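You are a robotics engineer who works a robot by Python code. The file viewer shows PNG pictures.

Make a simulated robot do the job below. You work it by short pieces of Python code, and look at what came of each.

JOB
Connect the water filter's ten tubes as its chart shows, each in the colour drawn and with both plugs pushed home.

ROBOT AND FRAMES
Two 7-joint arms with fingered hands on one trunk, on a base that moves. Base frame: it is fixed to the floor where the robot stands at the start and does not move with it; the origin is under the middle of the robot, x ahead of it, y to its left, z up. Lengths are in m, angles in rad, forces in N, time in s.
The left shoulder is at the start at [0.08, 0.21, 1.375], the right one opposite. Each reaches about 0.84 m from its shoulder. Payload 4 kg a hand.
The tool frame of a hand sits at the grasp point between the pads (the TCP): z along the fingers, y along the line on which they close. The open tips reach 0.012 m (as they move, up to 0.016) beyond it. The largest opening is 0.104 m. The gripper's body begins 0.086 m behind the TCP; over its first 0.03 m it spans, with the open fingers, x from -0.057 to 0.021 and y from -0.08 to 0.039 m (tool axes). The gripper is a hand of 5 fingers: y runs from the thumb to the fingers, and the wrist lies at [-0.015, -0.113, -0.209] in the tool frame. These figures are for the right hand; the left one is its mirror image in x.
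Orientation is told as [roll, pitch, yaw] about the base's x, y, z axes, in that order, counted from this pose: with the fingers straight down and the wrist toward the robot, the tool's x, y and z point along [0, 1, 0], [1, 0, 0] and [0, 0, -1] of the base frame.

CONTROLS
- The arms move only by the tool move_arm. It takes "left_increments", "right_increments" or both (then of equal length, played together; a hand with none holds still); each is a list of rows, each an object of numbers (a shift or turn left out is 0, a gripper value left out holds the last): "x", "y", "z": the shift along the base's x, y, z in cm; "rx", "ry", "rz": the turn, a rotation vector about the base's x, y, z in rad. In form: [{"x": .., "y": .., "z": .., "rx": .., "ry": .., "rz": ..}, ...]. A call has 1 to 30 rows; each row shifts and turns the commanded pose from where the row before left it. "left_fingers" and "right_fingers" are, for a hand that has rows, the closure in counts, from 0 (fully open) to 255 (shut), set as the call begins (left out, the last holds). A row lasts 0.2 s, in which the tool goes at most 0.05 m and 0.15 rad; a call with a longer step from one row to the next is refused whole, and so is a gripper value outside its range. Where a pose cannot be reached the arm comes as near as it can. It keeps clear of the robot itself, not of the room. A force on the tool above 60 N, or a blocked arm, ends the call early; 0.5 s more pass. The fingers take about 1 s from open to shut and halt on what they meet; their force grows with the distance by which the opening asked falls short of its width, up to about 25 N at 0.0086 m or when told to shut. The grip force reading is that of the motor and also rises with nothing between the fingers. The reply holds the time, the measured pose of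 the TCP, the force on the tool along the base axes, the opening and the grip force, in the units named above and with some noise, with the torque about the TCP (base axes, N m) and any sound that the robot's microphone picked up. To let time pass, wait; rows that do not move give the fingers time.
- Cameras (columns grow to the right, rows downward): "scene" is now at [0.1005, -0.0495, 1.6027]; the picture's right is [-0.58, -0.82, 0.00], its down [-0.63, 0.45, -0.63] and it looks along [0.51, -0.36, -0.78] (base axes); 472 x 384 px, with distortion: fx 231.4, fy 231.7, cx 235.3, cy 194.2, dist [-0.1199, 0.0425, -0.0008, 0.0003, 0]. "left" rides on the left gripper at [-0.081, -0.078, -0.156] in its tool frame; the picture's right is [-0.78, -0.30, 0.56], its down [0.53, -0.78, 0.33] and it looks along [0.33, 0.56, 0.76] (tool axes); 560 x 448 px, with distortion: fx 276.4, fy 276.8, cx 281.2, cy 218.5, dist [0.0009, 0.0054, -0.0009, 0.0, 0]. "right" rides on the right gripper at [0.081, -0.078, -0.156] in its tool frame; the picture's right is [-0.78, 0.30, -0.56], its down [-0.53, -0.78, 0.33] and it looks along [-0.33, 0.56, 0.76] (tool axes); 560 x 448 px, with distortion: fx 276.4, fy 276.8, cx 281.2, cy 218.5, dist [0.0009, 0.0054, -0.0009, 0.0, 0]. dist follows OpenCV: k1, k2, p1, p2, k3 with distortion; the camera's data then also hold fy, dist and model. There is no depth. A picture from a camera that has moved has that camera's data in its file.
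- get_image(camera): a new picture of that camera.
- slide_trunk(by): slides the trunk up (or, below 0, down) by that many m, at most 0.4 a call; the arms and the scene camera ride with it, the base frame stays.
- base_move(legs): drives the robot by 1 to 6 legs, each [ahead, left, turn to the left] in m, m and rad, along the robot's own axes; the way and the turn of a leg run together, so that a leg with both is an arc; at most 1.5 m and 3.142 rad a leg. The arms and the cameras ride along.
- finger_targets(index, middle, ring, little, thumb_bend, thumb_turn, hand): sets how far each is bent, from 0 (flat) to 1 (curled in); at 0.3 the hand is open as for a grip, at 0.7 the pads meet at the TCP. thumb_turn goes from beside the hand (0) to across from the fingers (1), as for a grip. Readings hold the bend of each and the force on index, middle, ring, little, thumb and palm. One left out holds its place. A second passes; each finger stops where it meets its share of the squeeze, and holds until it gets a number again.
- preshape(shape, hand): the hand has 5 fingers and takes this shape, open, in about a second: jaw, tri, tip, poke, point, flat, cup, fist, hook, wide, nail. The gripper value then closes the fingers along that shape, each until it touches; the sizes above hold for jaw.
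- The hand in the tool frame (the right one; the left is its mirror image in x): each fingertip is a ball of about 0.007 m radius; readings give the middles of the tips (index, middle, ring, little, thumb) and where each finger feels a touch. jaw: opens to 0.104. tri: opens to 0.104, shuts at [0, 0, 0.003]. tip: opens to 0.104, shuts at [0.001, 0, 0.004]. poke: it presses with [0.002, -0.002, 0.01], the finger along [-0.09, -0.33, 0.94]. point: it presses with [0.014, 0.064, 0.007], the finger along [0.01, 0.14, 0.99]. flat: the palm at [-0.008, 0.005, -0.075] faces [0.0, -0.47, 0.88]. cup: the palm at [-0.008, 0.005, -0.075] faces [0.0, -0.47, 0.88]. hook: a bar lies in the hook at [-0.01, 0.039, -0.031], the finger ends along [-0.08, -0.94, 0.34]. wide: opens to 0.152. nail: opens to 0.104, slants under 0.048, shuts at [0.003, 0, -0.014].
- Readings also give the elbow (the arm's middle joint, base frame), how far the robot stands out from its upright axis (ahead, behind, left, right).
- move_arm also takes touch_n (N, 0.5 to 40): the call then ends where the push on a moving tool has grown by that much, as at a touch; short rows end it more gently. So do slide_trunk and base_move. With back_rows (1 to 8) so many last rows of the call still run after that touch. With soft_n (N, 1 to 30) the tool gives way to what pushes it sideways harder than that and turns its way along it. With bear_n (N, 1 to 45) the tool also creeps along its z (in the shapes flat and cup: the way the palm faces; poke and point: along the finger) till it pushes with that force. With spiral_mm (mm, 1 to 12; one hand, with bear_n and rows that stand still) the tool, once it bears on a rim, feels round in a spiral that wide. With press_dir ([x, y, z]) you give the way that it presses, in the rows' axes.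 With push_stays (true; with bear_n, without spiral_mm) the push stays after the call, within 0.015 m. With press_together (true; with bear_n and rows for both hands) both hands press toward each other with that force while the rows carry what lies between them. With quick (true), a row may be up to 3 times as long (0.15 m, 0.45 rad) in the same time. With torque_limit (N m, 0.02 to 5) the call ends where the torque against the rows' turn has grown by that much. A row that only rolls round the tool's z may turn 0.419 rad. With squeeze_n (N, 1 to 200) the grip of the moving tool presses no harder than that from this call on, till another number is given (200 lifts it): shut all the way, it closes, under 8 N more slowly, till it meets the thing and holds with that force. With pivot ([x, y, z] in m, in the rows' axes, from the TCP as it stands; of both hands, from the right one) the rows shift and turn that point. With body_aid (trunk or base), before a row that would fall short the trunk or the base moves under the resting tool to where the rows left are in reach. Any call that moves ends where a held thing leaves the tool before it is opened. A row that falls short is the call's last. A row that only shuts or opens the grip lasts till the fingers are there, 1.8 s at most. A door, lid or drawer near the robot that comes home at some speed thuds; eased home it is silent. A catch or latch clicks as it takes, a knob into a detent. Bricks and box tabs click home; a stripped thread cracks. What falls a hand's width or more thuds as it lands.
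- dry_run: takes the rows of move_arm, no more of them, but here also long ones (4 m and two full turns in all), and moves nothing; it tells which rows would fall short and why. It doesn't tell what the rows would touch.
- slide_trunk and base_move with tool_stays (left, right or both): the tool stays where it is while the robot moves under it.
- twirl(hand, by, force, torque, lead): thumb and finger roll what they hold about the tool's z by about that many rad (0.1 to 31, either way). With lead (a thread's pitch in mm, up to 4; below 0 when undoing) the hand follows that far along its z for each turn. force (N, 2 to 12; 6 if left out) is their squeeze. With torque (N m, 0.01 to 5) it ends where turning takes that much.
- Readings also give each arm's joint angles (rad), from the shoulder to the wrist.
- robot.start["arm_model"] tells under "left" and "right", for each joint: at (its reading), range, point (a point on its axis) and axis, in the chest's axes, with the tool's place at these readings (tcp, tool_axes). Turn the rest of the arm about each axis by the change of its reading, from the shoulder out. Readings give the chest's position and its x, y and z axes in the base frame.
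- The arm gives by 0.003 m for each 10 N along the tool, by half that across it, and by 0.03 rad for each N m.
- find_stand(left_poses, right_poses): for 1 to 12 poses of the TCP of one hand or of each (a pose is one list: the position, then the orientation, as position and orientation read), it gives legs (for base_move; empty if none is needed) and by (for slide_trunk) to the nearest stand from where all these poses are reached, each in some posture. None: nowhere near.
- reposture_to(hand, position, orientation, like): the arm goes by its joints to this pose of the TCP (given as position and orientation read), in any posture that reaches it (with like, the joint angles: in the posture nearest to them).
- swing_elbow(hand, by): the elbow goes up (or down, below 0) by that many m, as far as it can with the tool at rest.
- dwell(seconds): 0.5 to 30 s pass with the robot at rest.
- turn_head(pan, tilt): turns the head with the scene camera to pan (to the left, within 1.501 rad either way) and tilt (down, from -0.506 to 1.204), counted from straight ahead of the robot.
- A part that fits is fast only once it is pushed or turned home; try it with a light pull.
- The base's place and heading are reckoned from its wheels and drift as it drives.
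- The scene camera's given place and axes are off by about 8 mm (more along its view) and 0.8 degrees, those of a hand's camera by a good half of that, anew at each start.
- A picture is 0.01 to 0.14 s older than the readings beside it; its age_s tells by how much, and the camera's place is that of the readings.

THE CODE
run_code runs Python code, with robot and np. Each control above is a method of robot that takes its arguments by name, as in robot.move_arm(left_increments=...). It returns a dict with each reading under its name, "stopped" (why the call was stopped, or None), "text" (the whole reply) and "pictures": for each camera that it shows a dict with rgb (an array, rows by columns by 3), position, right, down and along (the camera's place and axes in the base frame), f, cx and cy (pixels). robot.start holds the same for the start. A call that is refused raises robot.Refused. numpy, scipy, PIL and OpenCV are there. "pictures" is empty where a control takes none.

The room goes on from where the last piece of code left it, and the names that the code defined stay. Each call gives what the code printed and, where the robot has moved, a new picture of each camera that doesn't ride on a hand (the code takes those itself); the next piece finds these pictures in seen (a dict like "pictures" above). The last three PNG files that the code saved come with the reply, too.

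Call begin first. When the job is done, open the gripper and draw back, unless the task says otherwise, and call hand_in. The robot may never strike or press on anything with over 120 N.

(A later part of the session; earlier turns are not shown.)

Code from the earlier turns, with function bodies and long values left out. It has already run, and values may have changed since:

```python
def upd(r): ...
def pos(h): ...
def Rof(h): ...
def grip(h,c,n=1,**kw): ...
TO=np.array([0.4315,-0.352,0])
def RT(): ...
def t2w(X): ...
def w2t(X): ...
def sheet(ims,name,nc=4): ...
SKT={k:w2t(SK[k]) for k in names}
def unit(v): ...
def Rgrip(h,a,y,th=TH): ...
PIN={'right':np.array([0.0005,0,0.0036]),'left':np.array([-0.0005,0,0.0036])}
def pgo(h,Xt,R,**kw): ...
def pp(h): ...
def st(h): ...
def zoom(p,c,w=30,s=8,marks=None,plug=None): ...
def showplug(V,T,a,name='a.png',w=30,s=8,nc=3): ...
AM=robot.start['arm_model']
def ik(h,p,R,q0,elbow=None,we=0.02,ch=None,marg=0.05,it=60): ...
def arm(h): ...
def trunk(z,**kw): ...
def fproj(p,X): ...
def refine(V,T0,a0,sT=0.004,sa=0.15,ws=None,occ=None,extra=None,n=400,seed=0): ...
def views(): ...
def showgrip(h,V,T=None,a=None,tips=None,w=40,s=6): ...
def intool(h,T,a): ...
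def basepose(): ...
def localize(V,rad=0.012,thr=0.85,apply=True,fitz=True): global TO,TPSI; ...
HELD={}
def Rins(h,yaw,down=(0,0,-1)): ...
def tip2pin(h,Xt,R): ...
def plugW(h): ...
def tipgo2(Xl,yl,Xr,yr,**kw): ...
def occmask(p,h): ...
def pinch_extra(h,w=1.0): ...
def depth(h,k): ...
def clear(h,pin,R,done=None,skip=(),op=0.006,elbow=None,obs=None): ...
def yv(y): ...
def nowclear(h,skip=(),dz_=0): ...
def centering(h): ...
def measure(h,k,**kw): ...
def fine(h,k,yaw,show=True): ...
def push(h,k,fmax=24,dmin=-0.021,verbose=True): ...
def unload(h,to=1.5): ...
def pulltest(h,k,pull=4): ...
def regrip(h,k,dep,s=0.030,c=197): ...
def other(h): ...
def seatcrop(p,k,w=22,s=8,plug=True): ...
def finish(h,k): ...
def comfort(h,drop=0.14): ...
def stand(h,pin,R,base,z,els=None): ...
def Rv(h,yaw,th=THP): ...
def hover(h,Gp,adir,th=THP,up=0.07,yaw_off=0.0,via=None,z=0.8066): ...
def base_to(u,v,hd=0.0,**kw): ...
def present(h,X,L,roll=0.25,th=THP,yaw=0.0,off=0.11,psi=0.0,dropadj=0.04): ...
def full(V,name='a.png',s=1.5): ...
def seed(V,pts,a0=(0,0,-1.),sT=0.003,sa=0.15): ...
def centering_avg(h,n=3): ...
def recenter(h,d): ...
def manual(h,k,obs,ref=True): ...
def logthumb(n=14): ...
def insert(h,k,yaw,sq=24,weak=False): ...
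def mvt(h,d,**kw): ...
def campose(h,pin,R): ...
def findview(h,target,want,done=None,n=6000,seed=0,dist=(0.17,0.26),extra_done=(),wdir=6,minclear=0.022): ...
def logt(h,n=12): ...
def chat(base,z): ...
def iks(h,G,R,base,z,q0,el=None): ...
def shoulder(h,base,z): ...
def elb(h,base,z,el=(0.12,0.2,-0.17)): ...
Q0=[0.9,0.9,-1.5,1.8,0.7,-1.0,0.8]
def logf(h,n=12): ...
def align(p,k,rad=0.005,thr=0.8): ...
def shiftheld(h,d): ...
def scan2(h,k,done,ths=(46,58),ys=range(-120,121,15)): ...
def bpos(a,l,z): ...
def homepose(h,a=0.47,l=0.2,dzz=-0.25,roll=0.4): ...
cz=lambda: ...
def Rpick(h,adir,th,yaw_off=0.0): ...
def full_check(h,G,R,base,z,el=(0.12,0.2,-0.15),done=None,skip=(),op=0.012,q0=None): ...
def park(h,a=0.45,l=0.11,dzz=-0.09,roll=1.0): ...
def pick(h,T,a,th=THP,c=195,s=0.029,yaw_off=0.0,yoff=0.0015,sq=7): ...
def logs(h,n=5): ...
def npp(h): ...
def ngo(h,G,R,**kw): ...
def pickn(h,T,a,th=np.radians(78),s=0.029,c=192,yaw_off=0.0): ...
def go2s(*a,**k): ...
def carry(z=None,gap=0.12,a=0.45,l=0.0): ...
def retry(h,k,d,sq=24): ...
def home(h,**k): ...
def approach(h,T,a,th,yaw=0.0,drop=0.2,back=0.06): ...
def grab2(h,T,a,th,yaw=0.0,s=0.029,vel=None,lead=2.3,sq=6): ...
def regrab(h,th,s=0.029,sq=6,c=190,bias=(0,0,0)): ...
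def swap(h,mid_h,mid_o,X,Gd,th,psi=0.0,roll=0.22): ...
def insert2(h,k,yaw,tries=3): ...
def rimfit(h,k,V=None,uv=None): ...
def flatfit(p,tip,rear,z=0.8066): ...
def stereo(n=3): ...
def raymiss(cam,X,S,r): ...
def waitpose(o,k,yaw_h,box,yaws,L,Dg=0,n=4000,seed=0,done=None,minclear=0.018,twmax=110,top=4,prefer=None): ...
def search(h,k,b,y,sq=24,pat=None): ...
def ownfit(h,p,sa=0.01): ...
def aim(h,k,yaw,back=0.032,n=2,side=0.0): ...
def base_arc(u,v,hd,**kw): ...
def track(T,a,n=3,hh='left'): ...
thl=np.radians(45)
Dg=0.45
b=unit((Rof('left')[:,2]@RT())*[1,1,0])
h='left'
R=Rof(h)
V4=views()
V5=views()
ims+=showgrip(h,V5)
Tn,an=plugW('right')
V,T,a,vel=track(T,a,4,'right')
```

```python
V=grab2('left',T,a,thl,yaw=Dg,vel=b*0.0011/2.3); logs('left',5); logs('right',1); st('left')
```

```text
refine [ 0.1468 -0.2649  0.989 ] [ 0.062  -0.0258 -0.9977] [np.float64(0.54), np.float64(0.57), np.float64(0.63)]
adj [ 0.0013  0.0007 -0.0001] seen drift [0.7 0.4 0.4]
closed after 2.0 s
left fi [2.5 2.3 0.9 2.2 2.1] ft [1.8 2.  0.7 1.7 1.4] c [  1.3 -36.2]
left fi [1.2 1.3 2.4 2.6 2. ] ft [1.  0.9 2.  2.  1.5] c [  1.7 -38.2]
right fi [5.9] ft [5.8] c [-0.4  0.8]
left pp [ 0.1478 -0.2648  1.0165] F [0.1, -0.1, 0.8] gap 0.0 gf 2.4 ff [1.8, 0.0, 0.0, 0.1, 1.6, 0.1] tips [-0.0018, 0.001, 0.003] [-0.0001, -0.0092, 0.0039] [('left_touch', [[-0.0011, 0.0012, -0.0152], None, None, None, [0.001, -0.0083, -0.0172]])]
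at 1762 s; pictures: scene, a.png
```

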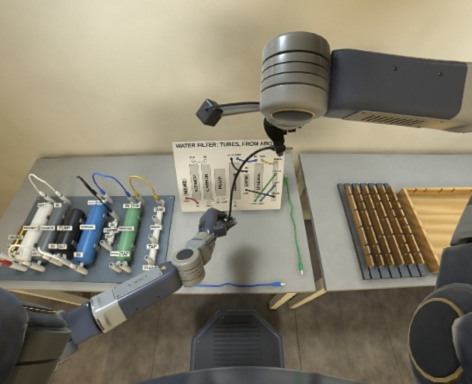

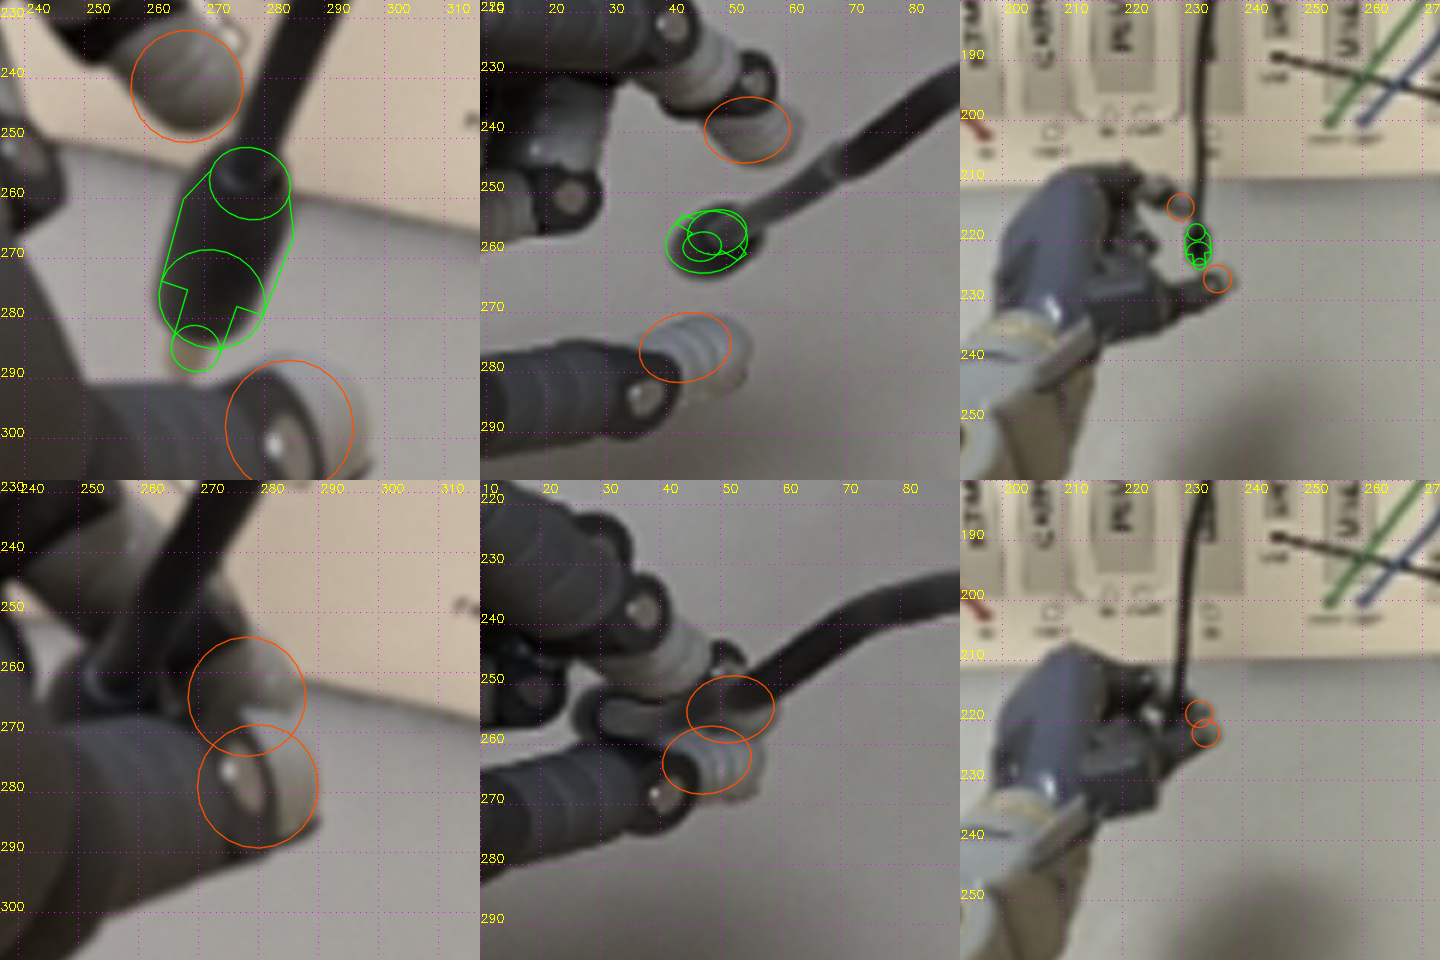

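```python
R=Rof(h); grip(h,165,1,squeeze_n=4); pgo(h,pp(h)-b*0.055,R,step=0.012); upd(robot.dwell(seconds=2)); logs('right',2)
V=views(); T,a=refine(V,T,a,sT=0.006,sa=0.1,n=900); V,T,a,vel=track(T,a,3,'right'); showplug(V,T,a,w=30,s=6)
```

```text
right fi [5.4 5.5] ft [5.4 5.4] c [-0.1  0.2]
refine [ 0.1431 -0.2655  0.9885] [ 0.0453 -0.0248 -0.9987] [np.float64(0.61), np.float64(0.66), np.float64(0.66)]
refine [ 0.1429 -0.2654  0.9886] [ 0.045  -0.0252 -0.9987] [np.float64(0.61), np.float64(0.66), np.float64(0.66)]
refine [ 0.143  -0.2655  0.9886] [ 0.0452 -0.0256 -0.9987] [np.float64(0.62), np.float64(0.66), np.float64(0.66)]
refine [ 0.1429 -0.2654  0.9886] [ 0.0451 -0.0249 -0.9987] [np.float64(0.61), np.float64(0.66), np.float64(0.66)]
t [1767.8 1768.1 1768.4] vel mm/s [ 0.04 -0.04  0.01]
at 1768 s; pictures: scene, a.png
```

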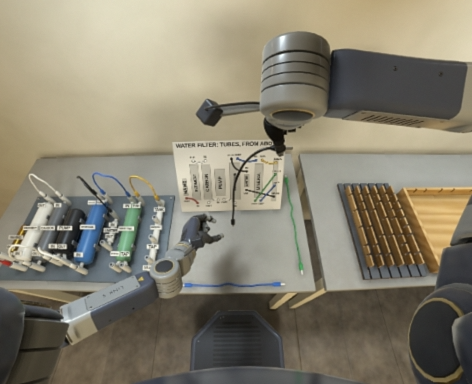

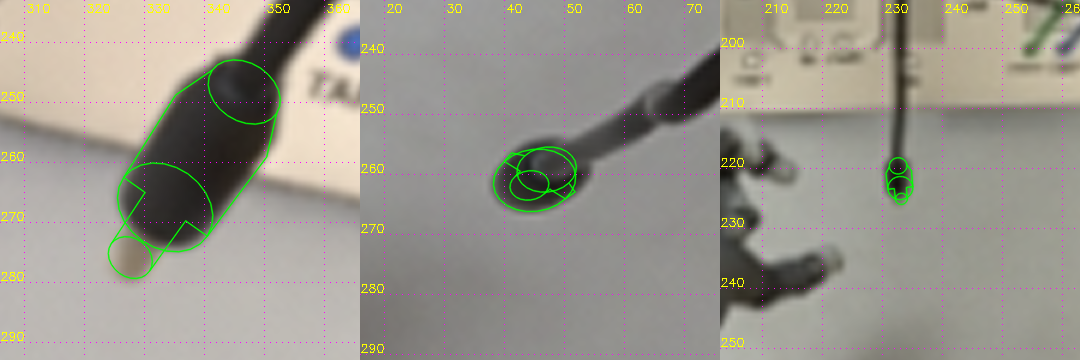

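```python
R=Rgrip(h,a@RT(),yv(Dg),thl); b=unit((R[:,2]@RT())*[1,1,0]); yy=unit((R[:,1]@RT())*[1,1,0]); Gm=w2t(T-a*0.028)
pgo(h,Gm+yy*0.001-b*0.03,R,step=0.02); pgo(h,Gm+yy*0.001,R,step=0.012); grip(h,200,1,squeeze_n=4); upd(robot.dwell(seconds=0.6)); st(h)
V4=views(); Tn,an=refine(V4,T,a,n=300,sT=0.002,sa=0.05); sheet(showgrip(h,V4,Tn,an),'a.png',3); d=w2t(Tn-an*0.028)-pp(h); print('b,y,z',d@b,d@yy,d[2])
```

```text
left pp [ 0.143  -0.2631  1.0142] F [0.3, 0.0, -0.6] gap 0.0252 gf 0.0 ff [0.0, 0.0, 0.0, 0.0, 0.1, 0.0] tips [-0.0012, 0.0191, 0.0039] [0.0005, -0.0184, 0.0033] [('left_touch', [[-0.0011, 0.0012, -0.0152], None, None, None, [0.001, -0.0083, -0.0172]])]
refine [ 0.1433 -0.2653  0.9878] [ 0.0554 -0.0227 -0.9982] [np.float64(0.43), np.float64(0.51), np.float64(0.56)]
b,y,z 0.0008174509515951642 -0.0018054522813656464 0.0015452495672909627
at 1772 s; pictures: scene, a.png
```

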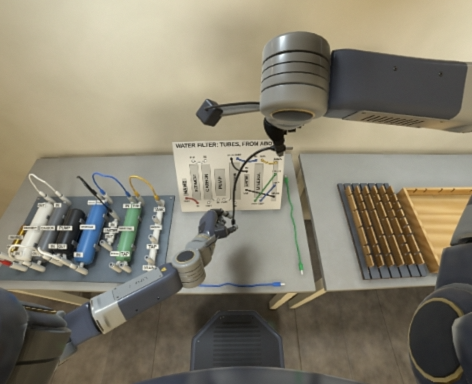

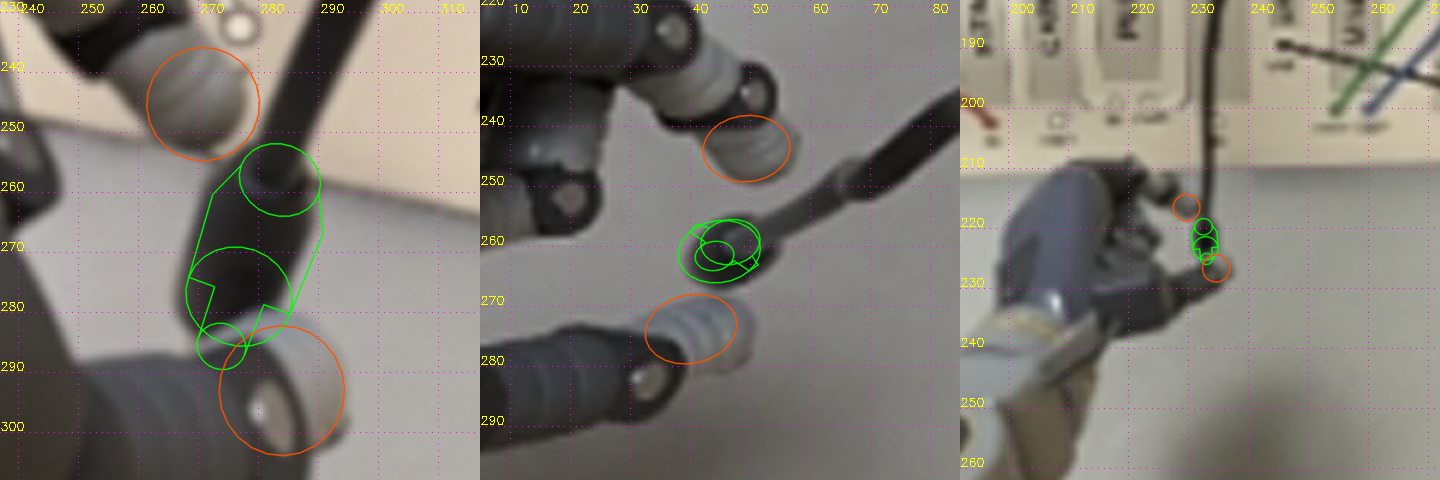

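```python
grip(h,255,1,squeeze_n=4); HELD[h]=((T-pos(h))@Rof(h),a@Rof(h)); grip(h,255,1,squeeze_n=6); logs(h,5); logs(h,5); logs('right',1); st(h)
V5=views(); sheet(showgrip(h,V5),'a.png',3)
```

```text
left fi [5.3 5.1 5.3 5.3 5.2] ft [5.5 5.3 5.3 5.3 5.3] c [1.3 0.1]
left fi [5.2 5.2 5.2 5.2 5.3] ft [5.3 5.2 5.2 5.2 5.5] c [1.8 0.6]
right fi [5.9] ft [5.9] c [ 0.6 -0.9]
left pp [ 0.143  -0.2631  1.0142] F [0.2, -0.1, 1.3] gap 0.0101 gf 5.7 ff [5.3, 0.1, 0.0, 0.1, 5.3, 0.0] tips [-0.0013, 0.0131, 0.0042] [0.0001, -0.0112, 0.0021] [('left_touch', [[-0.0012, 0.0082, 0.0049], None, None, None, [0.0008, -0.0051, 0.0023]])]
at 1778 s; pictures: scene, a.png
```

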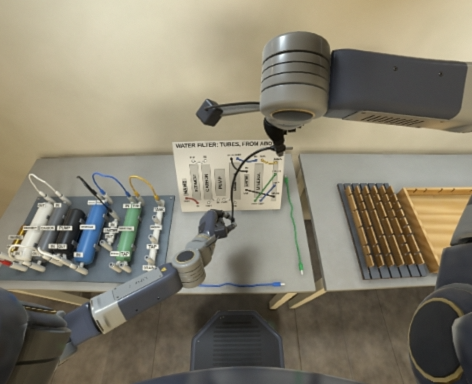

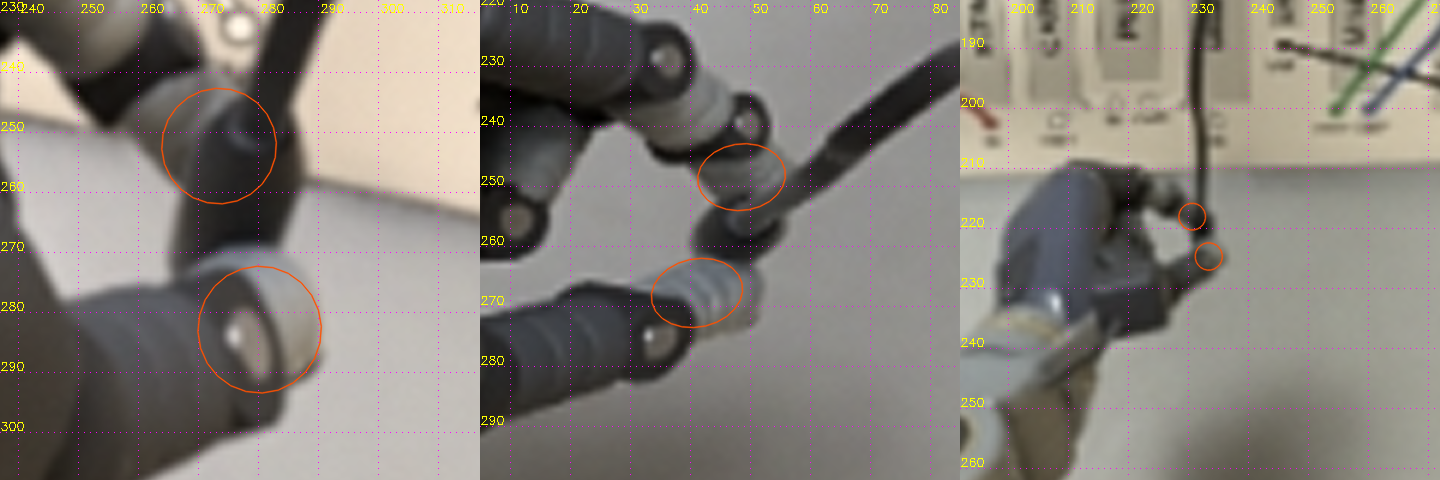

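```python
t_=np.radians(70); at=unit([-np.sin(t_),0.05,np.cos(t_)]); HELD['right']=(PIN['right']+at*0.029,at)
Tn,an=plugW('right'); V=views()
Tn,an=refine(V[1:],Tn,an,sT=0.002,sa=0.12,occ=[occmask(V[1],'right'),np.zeros(V[2]['rgb'].shape[:2],np.uint8)],extra=pinch_extra('right'),n=700)
print(intool('right',Tn,an)); sheet([zoom(p,fproj(p,(Tn-an*0.025)[None])[0],30,8,plug=(Tn,an)) for p in V[1:]],'b.png',2)
```

```text
refine [ 0.1526 -0.3876  1.3265] [ 0.0783 -0.986  -0.147 ] [np.float64(0.55), np.float64(0.39)]
right tip [-0.0251  0.0023  0.0131] axis [-0.9314  0.0705  0.3571] theta 69.0 s_grip 0.0276 off [ 0.0001 -0.0016  0.0006]
(array([-0.0251,  0.0023,  0.0131]), array([-0.9314,  0.0705,  0.3571]))
at 1778 s; pictures: b.png
```

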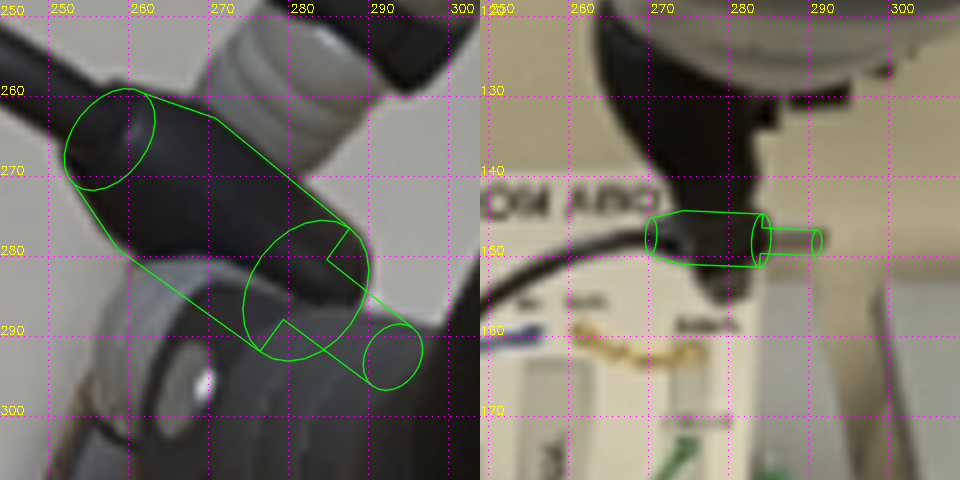

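```python
HELD['right']=intool('right',Tn,an)
for base in [(-0.34,0.1,0),(-0.34,0.0,0.3),(-0.36,-0.05,0.5)]:
  for yr in (-45,-20,0):
    R=Rins('right',np.radians(yr)); print(yr,end=' '); full_check('right',tip2pin('right',SKT['DRAIN']-[0,0,0.014],R),R,base,1.28,skip=['DRAIN'],op=0.003)
for base in [(-0.34,0.0,0.5),(-0.34,-0.05,0.7),(-0.32,0.0,0.7),(-0.36,0.05,0.4)]:
  for yl in (85,95):
    R=Rins('left',np.radians(yl)); print(yl,end=' '); full_check('left',tip2pin('left',SKT['limOUT']-[0,0,0.014],R),R,base,1.30,skip=['limOUT'],op=0.003)
```

```text
right tip [-0.0251  0.0023  0.0131] axis [-0.9314  0.0705  0.3571] theta 69.0 s_grip 0.0276 off [ 0.0001 -0.0016  0.0006]
-45 right [-0.34  0.1   0.  ] 1.28 [ 1.5   0.62 -2.52  1.82 -1.09 -1.01  2.95] e0.154 m0.05 el [-0.26 -0.3   1.05] wr [-0.11 -0.04  0.99] (0.056, 'index', 'TAP')
-20 right [-0.34  0.1   0.  ] 1.28 [ 1.82  0.62 -2.52  1.76 -1.21 -0.05  2.95] e0.048 m0.05 el [-0.32 -0.29  1.05] wr [-0.09 -0.1   0.97] (0.05, 'index', 'TAP')
0 right [-0.34  0.1   0.  ] 1.28 [ 1.43  0.84 -2.27  1.6   2.81 -0.26 -0.8 ] e0.000 m0.05 el [-0.24 -0.34  1.09] wr [-0.04 -0.16  0.97] (0.044, 'index', 'TAP')
-45 right [-0.34  0.    0.3 ] 1.28 [ 1.34  0.51 -2.52  1.77 -1.02 -1.43  2.95] e0.126 m0.05 el [-0.13 -0.32  1.03] wr [-0.11 -0.02  0.98] (0.056, 'index', 'TAP')
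-20 right [-0.34  0.    0.3 ] 1.28 [ 1.82  0.71 -2.52  1.87 -1.21 -0.63  2.95] e0.201 m0.05 el [-0.2  -0.38  1.06] wr [-0.05 -0.13  1.  ] (0.05, 'index', 'TAP')
0 right [-0.34  0.    0.3 ] 1.28 [ 1.29  1.03 -2.52  1.75  1.68  0.55  0.6 ] e0.047 m0.05 el [-0.07 -0.4   1.14] wr [-0.02 -0.16  0.97] (0.044, 'index', 'TAP')
-45 right [-0.36 -0.05  0.5 ] 1.28 [ 1.43  0.45 -2.52  1.74 -1.01 -1.49  2.95] e0.100 m0.05 el [-0.11 -0.32  1.02] wr [-0.12 -0.02  0.98] (0.056, 'index', 'TAP')
-20 right [-0.36 -0.05  0.5 ] 1.28 [ 1.82  0.7  -2.52  1.86 -1.16 -0.79  2.95] e0.184 m0.05 el [-0.15 -0.4   1.06] wr [-0.05 -0.12  0.99] (0.05, 'index', 'TAP')
0 right [-0.36 -0.05  0.5 ] 1.28 [ 1.38  1.03 -2.52  1.77  1.81  0.66  0.51] e0.068 m0.05 el [-0.03 -0.41  1.14] wr [-0.02 -0.15  0.98] (0.044, 'index', 'TAP')
85 left [-0.34  0.    0.5 ] 1.3 [ 0.18  0.71 -1.67  1.41 -0.26 -1.48  2.76] e0.000 m0.24 el [-0.23  0.36  1.07] wr [-0.04  0.13  1.03] (0.022, 'curl', 'arch pumpOUT')
95 left [-0.34  0.    0.5 ] 1.3 [ 0.01  0.71 -1.53  1.3  -0.23 -1.63  2.86] e0.000 m0.14 el [-0.21  0.34  1.07] wr [-0.03  0.1   1.03] (0.031, 'index', 'filter')
85 left [-0.34 -0.05  0.7 ] 1.3 [ 0.04  0.73 -1.54  1.28 -0.25 -1.28  2.63] e0.000 m0.37 el [-0.28  0.31  1.08] wr [-0.04  0.13  1.03] (0.022, 'curl', 'arch pumpOUT')
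95 left [-0.34 -0.05  0.7 ] 1.3 [-0.13  0.73 -1.42  1.18 -0.25 -1.43  2.74] e0.000 m0.27 el [-0.26  0.29  1.07] wr [-0.03  0.1   1.03] (0.031, 'index', 'filter')
85 left [-0.32  0.    0.7 ] 1.3 [-0.06  0.67 -1.52  1.33 -0.31 -1.4   2.67] e0.000 m0.33 el [-0.26  0.34  1.06] wr [-0.04  0.13  1.03] (0.022, 'curl', 'arch pumpOUT')
95 left [-0.32  0.    0.7 ] 1.3 [-0.24  0.68 -1.38  1.22 -0.29 -1.55  2.77] e0.000 m0.23 el [-0.24  0.31  1.06] wr [-0.03  0.1   1.03] (0.031, 'index', 'filter')
85 left [-0.36  0.05  0.4 ] 1.3 [ 0.07  0.71 -1.59  1.35 -0.24 -1.57  2.82] e0.000 m0.18 el [-0.2   0.38  1.07] wr [-0.04  0.13  1.03] (0.022, 'curl', 'arch pumpOUT')
95 left [-0.36  0.05  0.4 ] 1.3 [-0.1   0.72 -1.45  1.23 -0.2  -1.7   2.91] e0.000 m0.09 el [-0.19  0.35  1.07] wr [-0.03  0.1   1.03] (0.031, 'index', 'filter')
at 1778 s; pictures: none, as the robot has not moved
```

```python
def fchk(h,G,R,base,z,el=(0.12,0.2,-0.15),q0=None):
    ch=chat(base,z); q,e,pts=ik(h,t2w(G)-R@PIN[h],R,Q0 if q0 is None else q0,t2w(elb(h,base,z,el)),ch=ch)
    rg=np.array(AM[h]['range']); m=np.minimum(q-rg[:,0],rg[:,1]-q); return q,e,m.min(),w2t(pts[3]),w2t(pts[5])
print(np.round(AM['right']['range'],2).tolist(),Q0)
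import itertools
out=[]
for bu,bv,hd,z,yr in itertools.product((-0.33,-0.38),(-0.1,0.0,0.1,0.2),(0,0.25,0.5),(1.2,1.26),(0,15,30)):
    R=Rins('right',np.radians(yr)); q,e,m,el,wr=fchk('right',tip2pin('right',SKT['DRAIN']-[0,0,0.014],R),R,(bu,bv,hd),z,el=(0.12,0.25,-0.1))
    if e<0.003 and m>0.12: out.append((bu,bv,hd,z,yr,np.round(q,2),round(m,2),np.round(el,2)))
for c in out: print(*c)
```

```text
[[-1.87, 1.87], [-1.15, 2.16], [-2.57, 2.57], [0.03, 2.57], [-2.86, 2.86], [-2.01, 2.01], [-3.0, 3.0]] [0.9, 0.9, -1.5, 1.8, 0.7, -1.0, 0.8]
-0.33 -0.1 0 1.2 0 [ 0.58  0.89 -2.04  1.77 -0.49 -0.52  2.83] 0.17 [-0.06 -0.46  1.02]
-0.33 -0.1 0 1.2 15 [ 0.6   0.95 -1.95  1.64  0.02 -0.11  2.31] 0.61 [-0.06 -0.46  1.03]
-0.33 -0.1 0 1.2 30 [ 0.53  0.99 -1.83  1.45  2.37 -0.33 -0.07] 0.5 [-0.04 -0.45  1.04]
-0.33 -0.1 0 1.26 15 [ 0.56  0.88 -2.03  1.47  1.44  0.1   0.84] 0.54 [-0.06 -0.45  1.07]
-0.33 -0.1 0 1.26 30 [ 0.47  0.91 -1.89  1.28  2.73 -0.37 -0.5 ] 0.14 [-0.04 -0.44  1.08]
-0.33 0.0 0 1.2 30 [ 0.83  1.08 -1.98  1.53  2.62 -0.5  -0.35] 0.24 [-0.08 -0.42  1.07]
-0.38 -0.1 0 1.2 0 [ 0.53  0.93 -1.92  1.63 -0.4  -0.39  2.79] 0.21 [-0.1  -0.45  1.03]
-0.38 -0.1 0 1.2 15 [ 0.52  0.98 -1.84  1.48  1.66 -0.07  0.71] 0.72 [-0.09 -0.45  1.04]
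-0.38 -0.1 0 1.2 30 [ 0.43  1.01 -1.72  1.25  2.47 -0.46 -0.16] 0.39 [-0.08 -0.43  1.04]
-0.38 -0.1 0 1.26 15 [ 0.47  0.9  -1.9   1.3   0.19  0.12  2.12] 0.66 [-0.1  -0.43  1.08]
-0.38 -0.1 0 1.26 30 [ 0.36  0.93 -1.77  1.07  2.72 -0.51 -0.47] 0.14 [-0.08 -0.41  1.08]
-0.38 -0.1 0.25 1.26 15 [ 0.83  1.01 -2.17  1.5   1.39  0.22  1.  ] 0.4 [-0.04 -0.44  1.11]
-0.38 -0.1 0.5 1.26 15 [ 1.09  1.17 -2.44  1.65  1.63  0.49  0.88] 0.13 [ 0.02 -0.41  1.16]
-0.38 0.0 0 1.2 30 [ 0.71  1.08 -1.85  1.33  2.62 -0.62 -0.32] 0.25 [-0.11 -0.4   1.06]
-0.38 0.1 0 1.2 30 [ 0.93  1.15 -1.92  1.3   2.71 -0.85 -0.45] 0.15 [-0.15 -0.34  1.08]
at 1778 s; pictures: none, as the robot has not moved
```

```python
HR=HELD['right']
def nominal(h,th=50):
    t_=np.radians(th); at=np.array([(-1 if h=='right' else 1)*np.sin(t_),0,np.cos(t_)]); return (PIN[h]+at*0.028,at)
HELD['right']=nominal('right',50)
tipgo2(bpos(0.45,0.075,1.14),0.3,bpos(0.45,-0.075,1.14),0.0,step=0.02,rstep=0.07)
comfort('left',0.18); comfort('right',0.2); logs('left',3); logs('right',3); arm('left'); arm('right')
HELD['right']=HR; V=stereo()
```

```text
left fi [5.4 5.4 5.5] ft [5.3 5.4 5.4] c [ 0.8 -0.7]
right fi [5.5 5.4 5.4] ft [5.5 5.4 5.3] c [0.2 0.4]
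left q [ 1.288  0.92  -1.97   2.124  0.246 -0.806  1.752] sh [-0.2065 -0.0594  1.4526] el [-0.156   0.1791  1.2768] wr [ 0.0055 -0.0727  1.3072]
right q [ 1.381  0.82  -1.801  1.955  1.03  -0.667  0.838] sh [-0.2068 -0.4794  1.453 ] el [-0.1841 -0.7017  1.2519] wr [ 0.0487 -0.5167  1.296 ]
refine [ 0.1612 -0.1967  1.1433] [-0.0754 -0.0587 -0.9954] [np.float64(0.55), np.float64(0.46)]
left tip [ 0.0155 -0.0013  0.0219] axis [ 0.6799 -0.0884  0.728 ] theta 43.0 s_grip 0.0241 off [ 0.0005 -0.001  -0.0006]
refine [ 0.1633 -0.3558  1.1427] [-0.0077 -0.3713 -0.9285] [np.float64(0.48), np.float64(0.57)]
right tip [-0.0254  0.0007  0.0129] axis [-0.9497  0.006   0.313 ] theta 71.8 s_grip 0.0279 off [-0.0002 -0.0005 -0.0007]
refine [ 0.1607 -0.1966  1.1434] [-0.0945 -0.0521 -0.9942] [np.float64(0.56), np.float64(0.46)]
left tip [ 0.0157 -0.0017  0.0217] axis [ 0.6874 -0.1047  0.7187] theta 43.7 s_grip 0.0241 off [ 0.0005 -0.001  -0.0006]
refine [ 0.1633 -0.3558  1.1426] [-0.0046 -0.3686 -0.9296] [np.float64(0.48), np.float64(0.58)]
right tip [-0.0255  0.0007  0.013 ] axis [-0.9488  0.0091  0.3158] theta 71.6 s_grip 0.028 off [-0.0003 -0.0004 -0.0007]
refine [ 0.1614 -0.1966  1.1435] [-0.0737 -0.0553 -0.9957] [np.float64(0.55), np.float64(0.46)]
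left tip [ 0.0154 -0.0011  0.0217] axis [ 0.682  -0.0858  0.7263] theta 43.2 s_grip 0.0239 off [ 0.0005 -0.0011 -0.0006]
refine [ 0.1633 -0.3558  1.1427] [-0.0068 -0.3699 -0.929 ] [np.float64(0.48), np.float64(0.56)]
right tip [-0.0254  0.0008  0.0129] axis [-0.9493  0.007   0.3144] theta 71.7 s_grip 0.0279 off [-0.0002 -0.0005 -0.0007]
left (array([ 0.0155, -0.0013,  0.0218]), array([ 0.6831, -0.093 ,  0.7244]))
right (array([-0.0254,  0.0007,  0.013 ]), array([-0.9493,  0.0074,  0.3144]))
at 1787 s; pictures: scene, a.png
```

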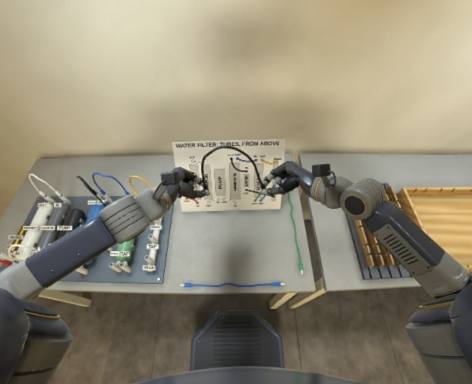

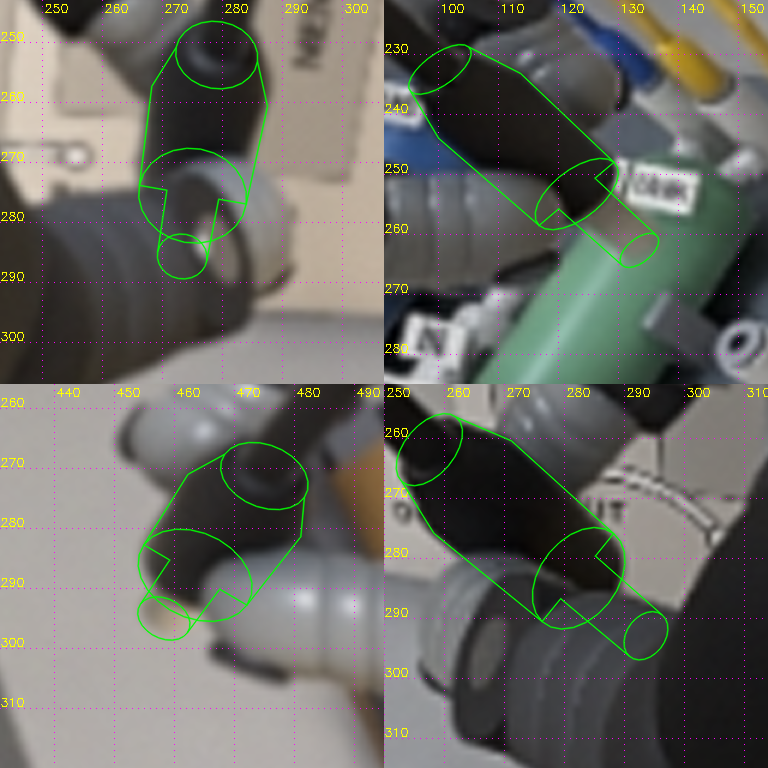

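```python
HR=HELD['right']; HELD['right']=nominal('right',52)
o_=waitpose('right','limOUT',np.radians(90),[(0.12,0.28),(0.0,0.2),(0.92,1.02)],(20,90),0.335,Dg=26,n=9000,twmax=115,minclear=0.02,top=8,prefer=40)
for c in o_[:4]:
    R=Rins('right',c[2])
    for base in [(-0.34,-0.05,0.6),(-0.34,0.0,0.5)]: full_check('right',tip2pin('right',c[1],R),R,base,1.31)
```

```text
[0.207 0.012 0.922] 36 0.004 (0.063, 'index', 'FRIDGE') 59 35 [149. 232.]
[0.217 0.039 0.925] 44 0.004 (0.034, 'curl', 'arch minTANK') 57 37 [166. 232.]
[0.228 0.026 0.943] 46 0.004 (0.038, 'curl', 'arch minTANK') 56 38 [168. 234.]
[0.228 0.025 0.941] 48 0.005 (0.036, 'curl', 'arch minTANK') 59 37 [172. 229.]
[0.212 0.026 0.92 ] 49 0.005 (0.041, 'curl', 'arch minTANK') 67 35 [177. 212.]
[0.244 0.028 0.928] 37 0.005 (0.026, 'index', 'arch minTANK') 40 36 [131. 257.]
[0.243 0.03  0.928] 40 0.005 (0.024, 'index', 'arch minTANK') 43 36 [141. 248.]
[0.216 0.034 0.934] 47 0.004 (0.036, 'curl', 'arch minTANK') 61 38 [176. 228.]
right [-0.34 -0.05  0.6 ] 1.31 [ 1.44  1.07 -1.88  1.34  2.33 -0.7  -0.43] e0.000 m0.43 el [ 0.01 -0.39  1.17] wr [ 0.22 -0.2   1.07] (0.059, 'index', 'arch minTANK')
right [-0.34  0.    0.5 ] 1.31 [ 1.38  1.04 -1.8   1.27  2.29 -0.83 -0.45] e0.000 m0.49 el [-0.02 -0.36  1.16] wr [ 0.22 -0.2   1.07] (0.059, 'index', 'arch minTANK')
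right [-0.34 -0.05  0.6 ] 1.31 [ 1.26  1.01 -1.69  1.17  2.23 -0.89 -0.43] e0.000 m0.60 el [ 0.03 -0.35  1.15] wr [ 0.26 -0.17  1.07] (0.034, 'curl', 'arch minTANK')
right [-0.34  0.    0.5 ] 1.31 [ 1.2   1.   -1.63  1.1   2.22 -1.   -0.48] e0.000 m0.64 el [ 0.01 -0.32  1.15] wr [ 0.26 -0.17  1.07] (0.034, 'curl', 'arch minTANK')
right [-0.34 -0.05  0.6 ] 1.31 [ 1.25  0.99 -1.55  1.14  2.12 -1.03 -0.39] e0.000 m0.61 el [ 0.03 -0.34  1.14] wr [ 0.28 -0.18  1.09] (0.035, 'index', 'arch minTANK')
right [-0.34  0.    0.5 ] 1.31 [ 1.17  0.99 -1.49  1.06  2.12 -1.13 -0.44] e0.000 m0.69 el [ 0.01 -0.32  1.14] wr [ 0.28 -0.18  1.09] (0.035, 'index', 'arch minTANK')
right [-0.34 -0.05  0.6 ] 1.31 [ 1.23  0.98 -1.53  1.1   2.13 -1.07 -0.42] e0.000 m0.64 el [ 0.03 -0.34  1.14] wr [ 0.28 -0.18  1.09] (0.035, 'index', 'arch minTANK')
right [-0.34  0.    0.5 ] 1.31 [ 1.15  0.99 -1.48  1.02  2.12 -1.17 -0.48] e0.000 m0.72 el [ 0.02 -0.31  1.14] wr [ 0.28 -0.18  1.09] (0.035, 'index', 'arch minTANK')
at 1787 s; pictures: none, as the robot has not moved
```

```python
base_arc(-0.345,-0.03,0.55); logs('left',1); logs('right',1)
V=views(); localize(V,rad=0.015); print(basepose())
k='limOUT'; yl=np.radians(92); W=np.array([0.215,0.02,0.935]); yw=np.radians(42)
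for dzz in (0.14,0.1,0.07,0.04,0.0,-0.025):
    R=Rins('left',yl); Rr=Rins('right',yw)
    print(dzz,clear('left',tip2pin('left',SKT[k]+[0,0,0.012+dzz],R),R,skip=[k],op=0.003),clear('right',tip2pin('right',W+[0,0,max(dzz,0)],Rr),Rr,op=0.003))
print(pp('left'),pp('right'))
```

```text
base [-0.346 -0.022  0.548] None []
left fi [5.2] ft [5.2] c [0.4 0.1]
right fi [5.6] ft [5.6] c [-1.  -1.1]
loc n 9 d [-0.0028  0.007  -0.0017  0.0056] med 0.88 max 3.36 TOz -0.0014
(np.float64(-0.34346804633237005), np.float64(-0.025057500180523433), np.float64(0.5429218835896514))
0.14 (0.081, 'curl', 'arch pumpOUT') (0.114, 'curl', 'arch minTANK')
0.1 (0.062, 'curl', 'arch pumpOUT') (0.088, 'curl', 'arch minTANK')
0.07 (0.053, 'curl', 'arch pumpOUT') (0.073, 'curl', 'arch minTANK')
0.04 (0.046, 'curl', 'arch pumpOUT') (0.062, 'curl', 'arch minTANK')
0.0 (0.041, 'curl', 'arch pumpOUT') (0.053, 'curl', 'arch minTANK')
-0.025 (0.033, 'curl', 'filter') (0.053, 'curl', 'arch minTANK')
[-0.0001  0.2709  1.1713] [0.0806 0.1421 1.1715]
at 1790 s; pictures: scene
```

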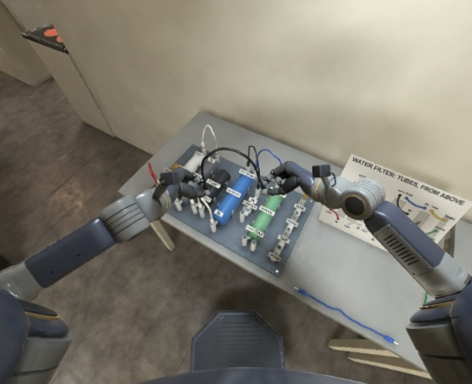

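```python
tipgo2(np.r_[SKT[k][:2],1.11],yl,np.r_[W[:2],1.13],yw,step=0.02,rstep=0.07); logs('left',1); logs('right',1); arm('left'); arm('right')
tipgo2(SKT[k]+[0,0,0.165],yl,W+[0,0,0.15],yw,step=0.02,rstep=0.07); logs('left',1); logs('right',1); arm('left'); arm('right')
V=views(); localize(V,rad=0.01); full(V); print(nowclear('left'),nowclear('right'))
```

```text
left fi [5.2] ft [5.3] c [ 0.2 -1.5]
right fi [5.6] ft [5.6] c [-1. -1.]
left q [-0.026  0.618 -1.197  1.485 -0.456 -1.67   2.398] sh [-0.3825  0.192   1.4559] el [-0.246   0.2913  1.207 ] wr [-0.0266  0.0942  1.2658]
right q [ 1.325  0.967 -1.463  1.33   1.958 -1.059 -0.183] sh [-0.165  -0.1673  1.4557] el [-0.0045 -0.3542  1.2835] wr [ 0.246  -0.188   1.2799]
left fi [5.2] ft [5.2] c [-0.5 -1.8]
right fi [5.9] ft [5.9] c [ 1.  -0.9]
left q [-0.024  0.552 -1.244  1.346 -0.506 -1.55   2.522] sh [-0.3826  0.192   1.4562] el [-0.2604  0.2838  1.1973] wr [-0.0285  0.0925  1.2068]
right q [ 1.302  0.885 -1.473  1.216  1.963 -1.054 -0.321] sh [-0.1651 -0.1673  1.456 ] el [-0.0111 -0.3404  1.2644] wr [ 0.247  -0.1897  1.2319]
loc n 7 d [ 0.0003 -0.0018 -0.0014 -0.0094] med 0.67 max 1.85 TOz -0.0028
(0.091, 'curl', 'arch pumpOUT') (0.119, 'curl', 'arch minTANK')
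at 1798 s; pictures: scene, a.png
```

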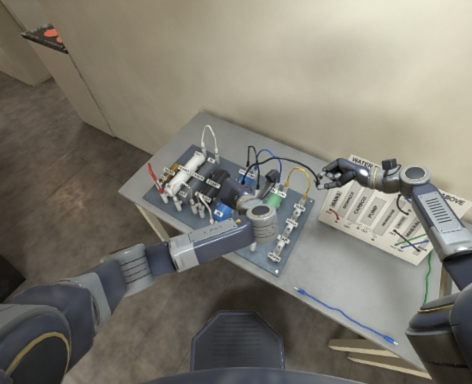

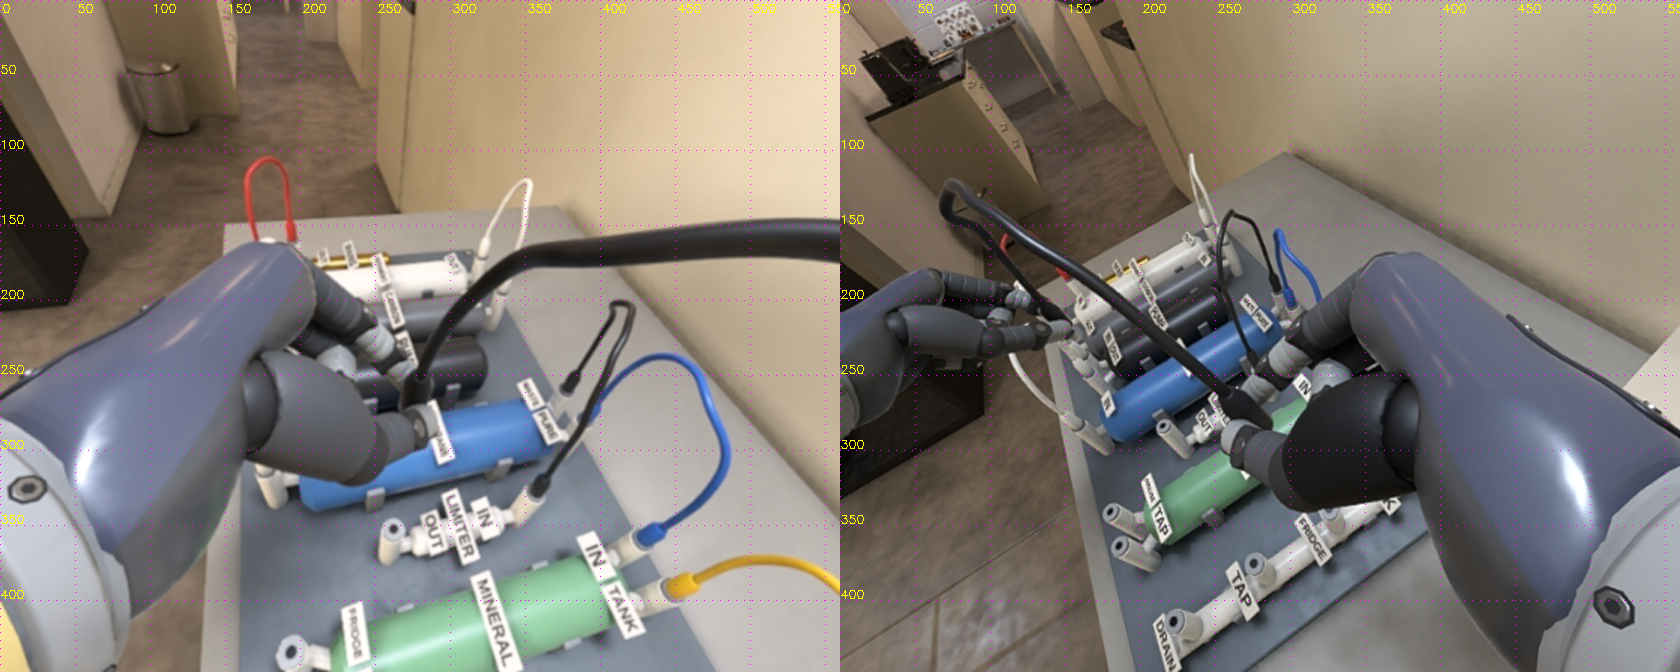

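```python
TO[2]=0.0
trunk(cz()-0.132); logs('left',1); logs('right',1); print(nowclear('left',skip=[k]),nowclear('right'),depth('left',k))
V=views(); localize(V,rad=0.008); full(V); print(depth('left',k))
```

```text
left fi [5.1] ft [5.2] c [ 0.8 -0.7]
right fi [5.3] ft [5.3] c [1.  0.3]
(0.043, 'curl', 'arch pumpOUT') (0.054, 'curl', 'arch minTANK') [-0.0015  0.0011  0.0316]
loc n 6 d [-0.001   0.002  -0.003   0.0005] med 1.2 max 1.8 TOz -0.003
[-0.0001 -0.0006  0.0346]
at 1801 s; pictures: scene, a.png
```

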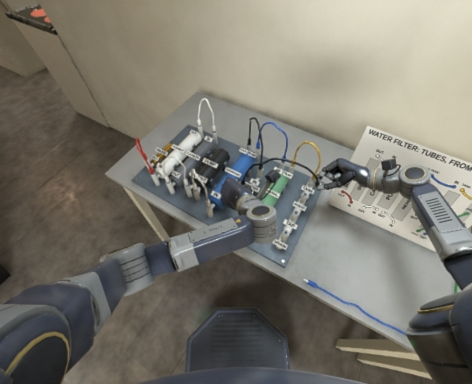

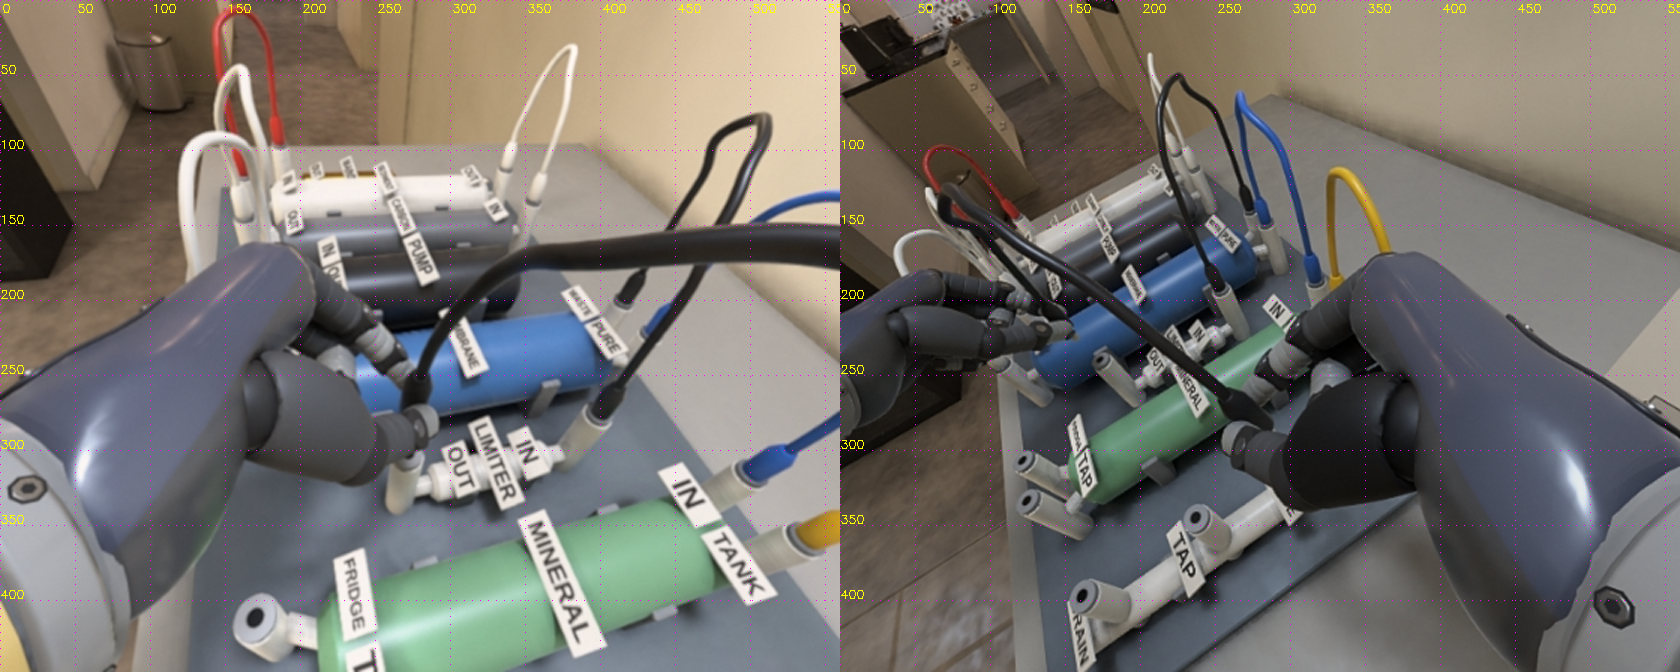

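```python
TO[2]=-0.0015; h='left'
b_,y_=aim(h,k,yl); print(depth(h,k)); logs(h,1)
V=views(); p=align(V[1],k); Tn,an=plugW(h)
sheet([zoom(p,fproj(p,(Tn-an*0.01)[None])[0],26,12,plug=(Tn,an),marks=[t2w(SKT[k])]),zoom(p,fproj(p,(Tn-an*0.01)[None])[0],26,12)],'a.png',2)
```

```text
refine [0.095  0.2218 0.8925] [-0.0067 -0.0033 -1.    ] [np.float64(0.48)]
refine [0.0951 0.2219 0.8925] [-0.0068 -0.0031 -1.    ] [np.float64(0.47)]
aim [[34.2, 5.8, -9.8, 1.9, 0.8, 0.0], [34.1, 5.7, -9.8, 2.0, 0.8, 0.0]]
[0.     0.     0.0055]
left fi [5.] ft [5.1] c [-0.9 -0.9]
 align right ['minTAP', 'limOUT', 'TAP', 'minFR', 'DRAIN'] [-0.9  1.7 -1. ]
at 1806 s; pictures: scene, b.png, a.png
```

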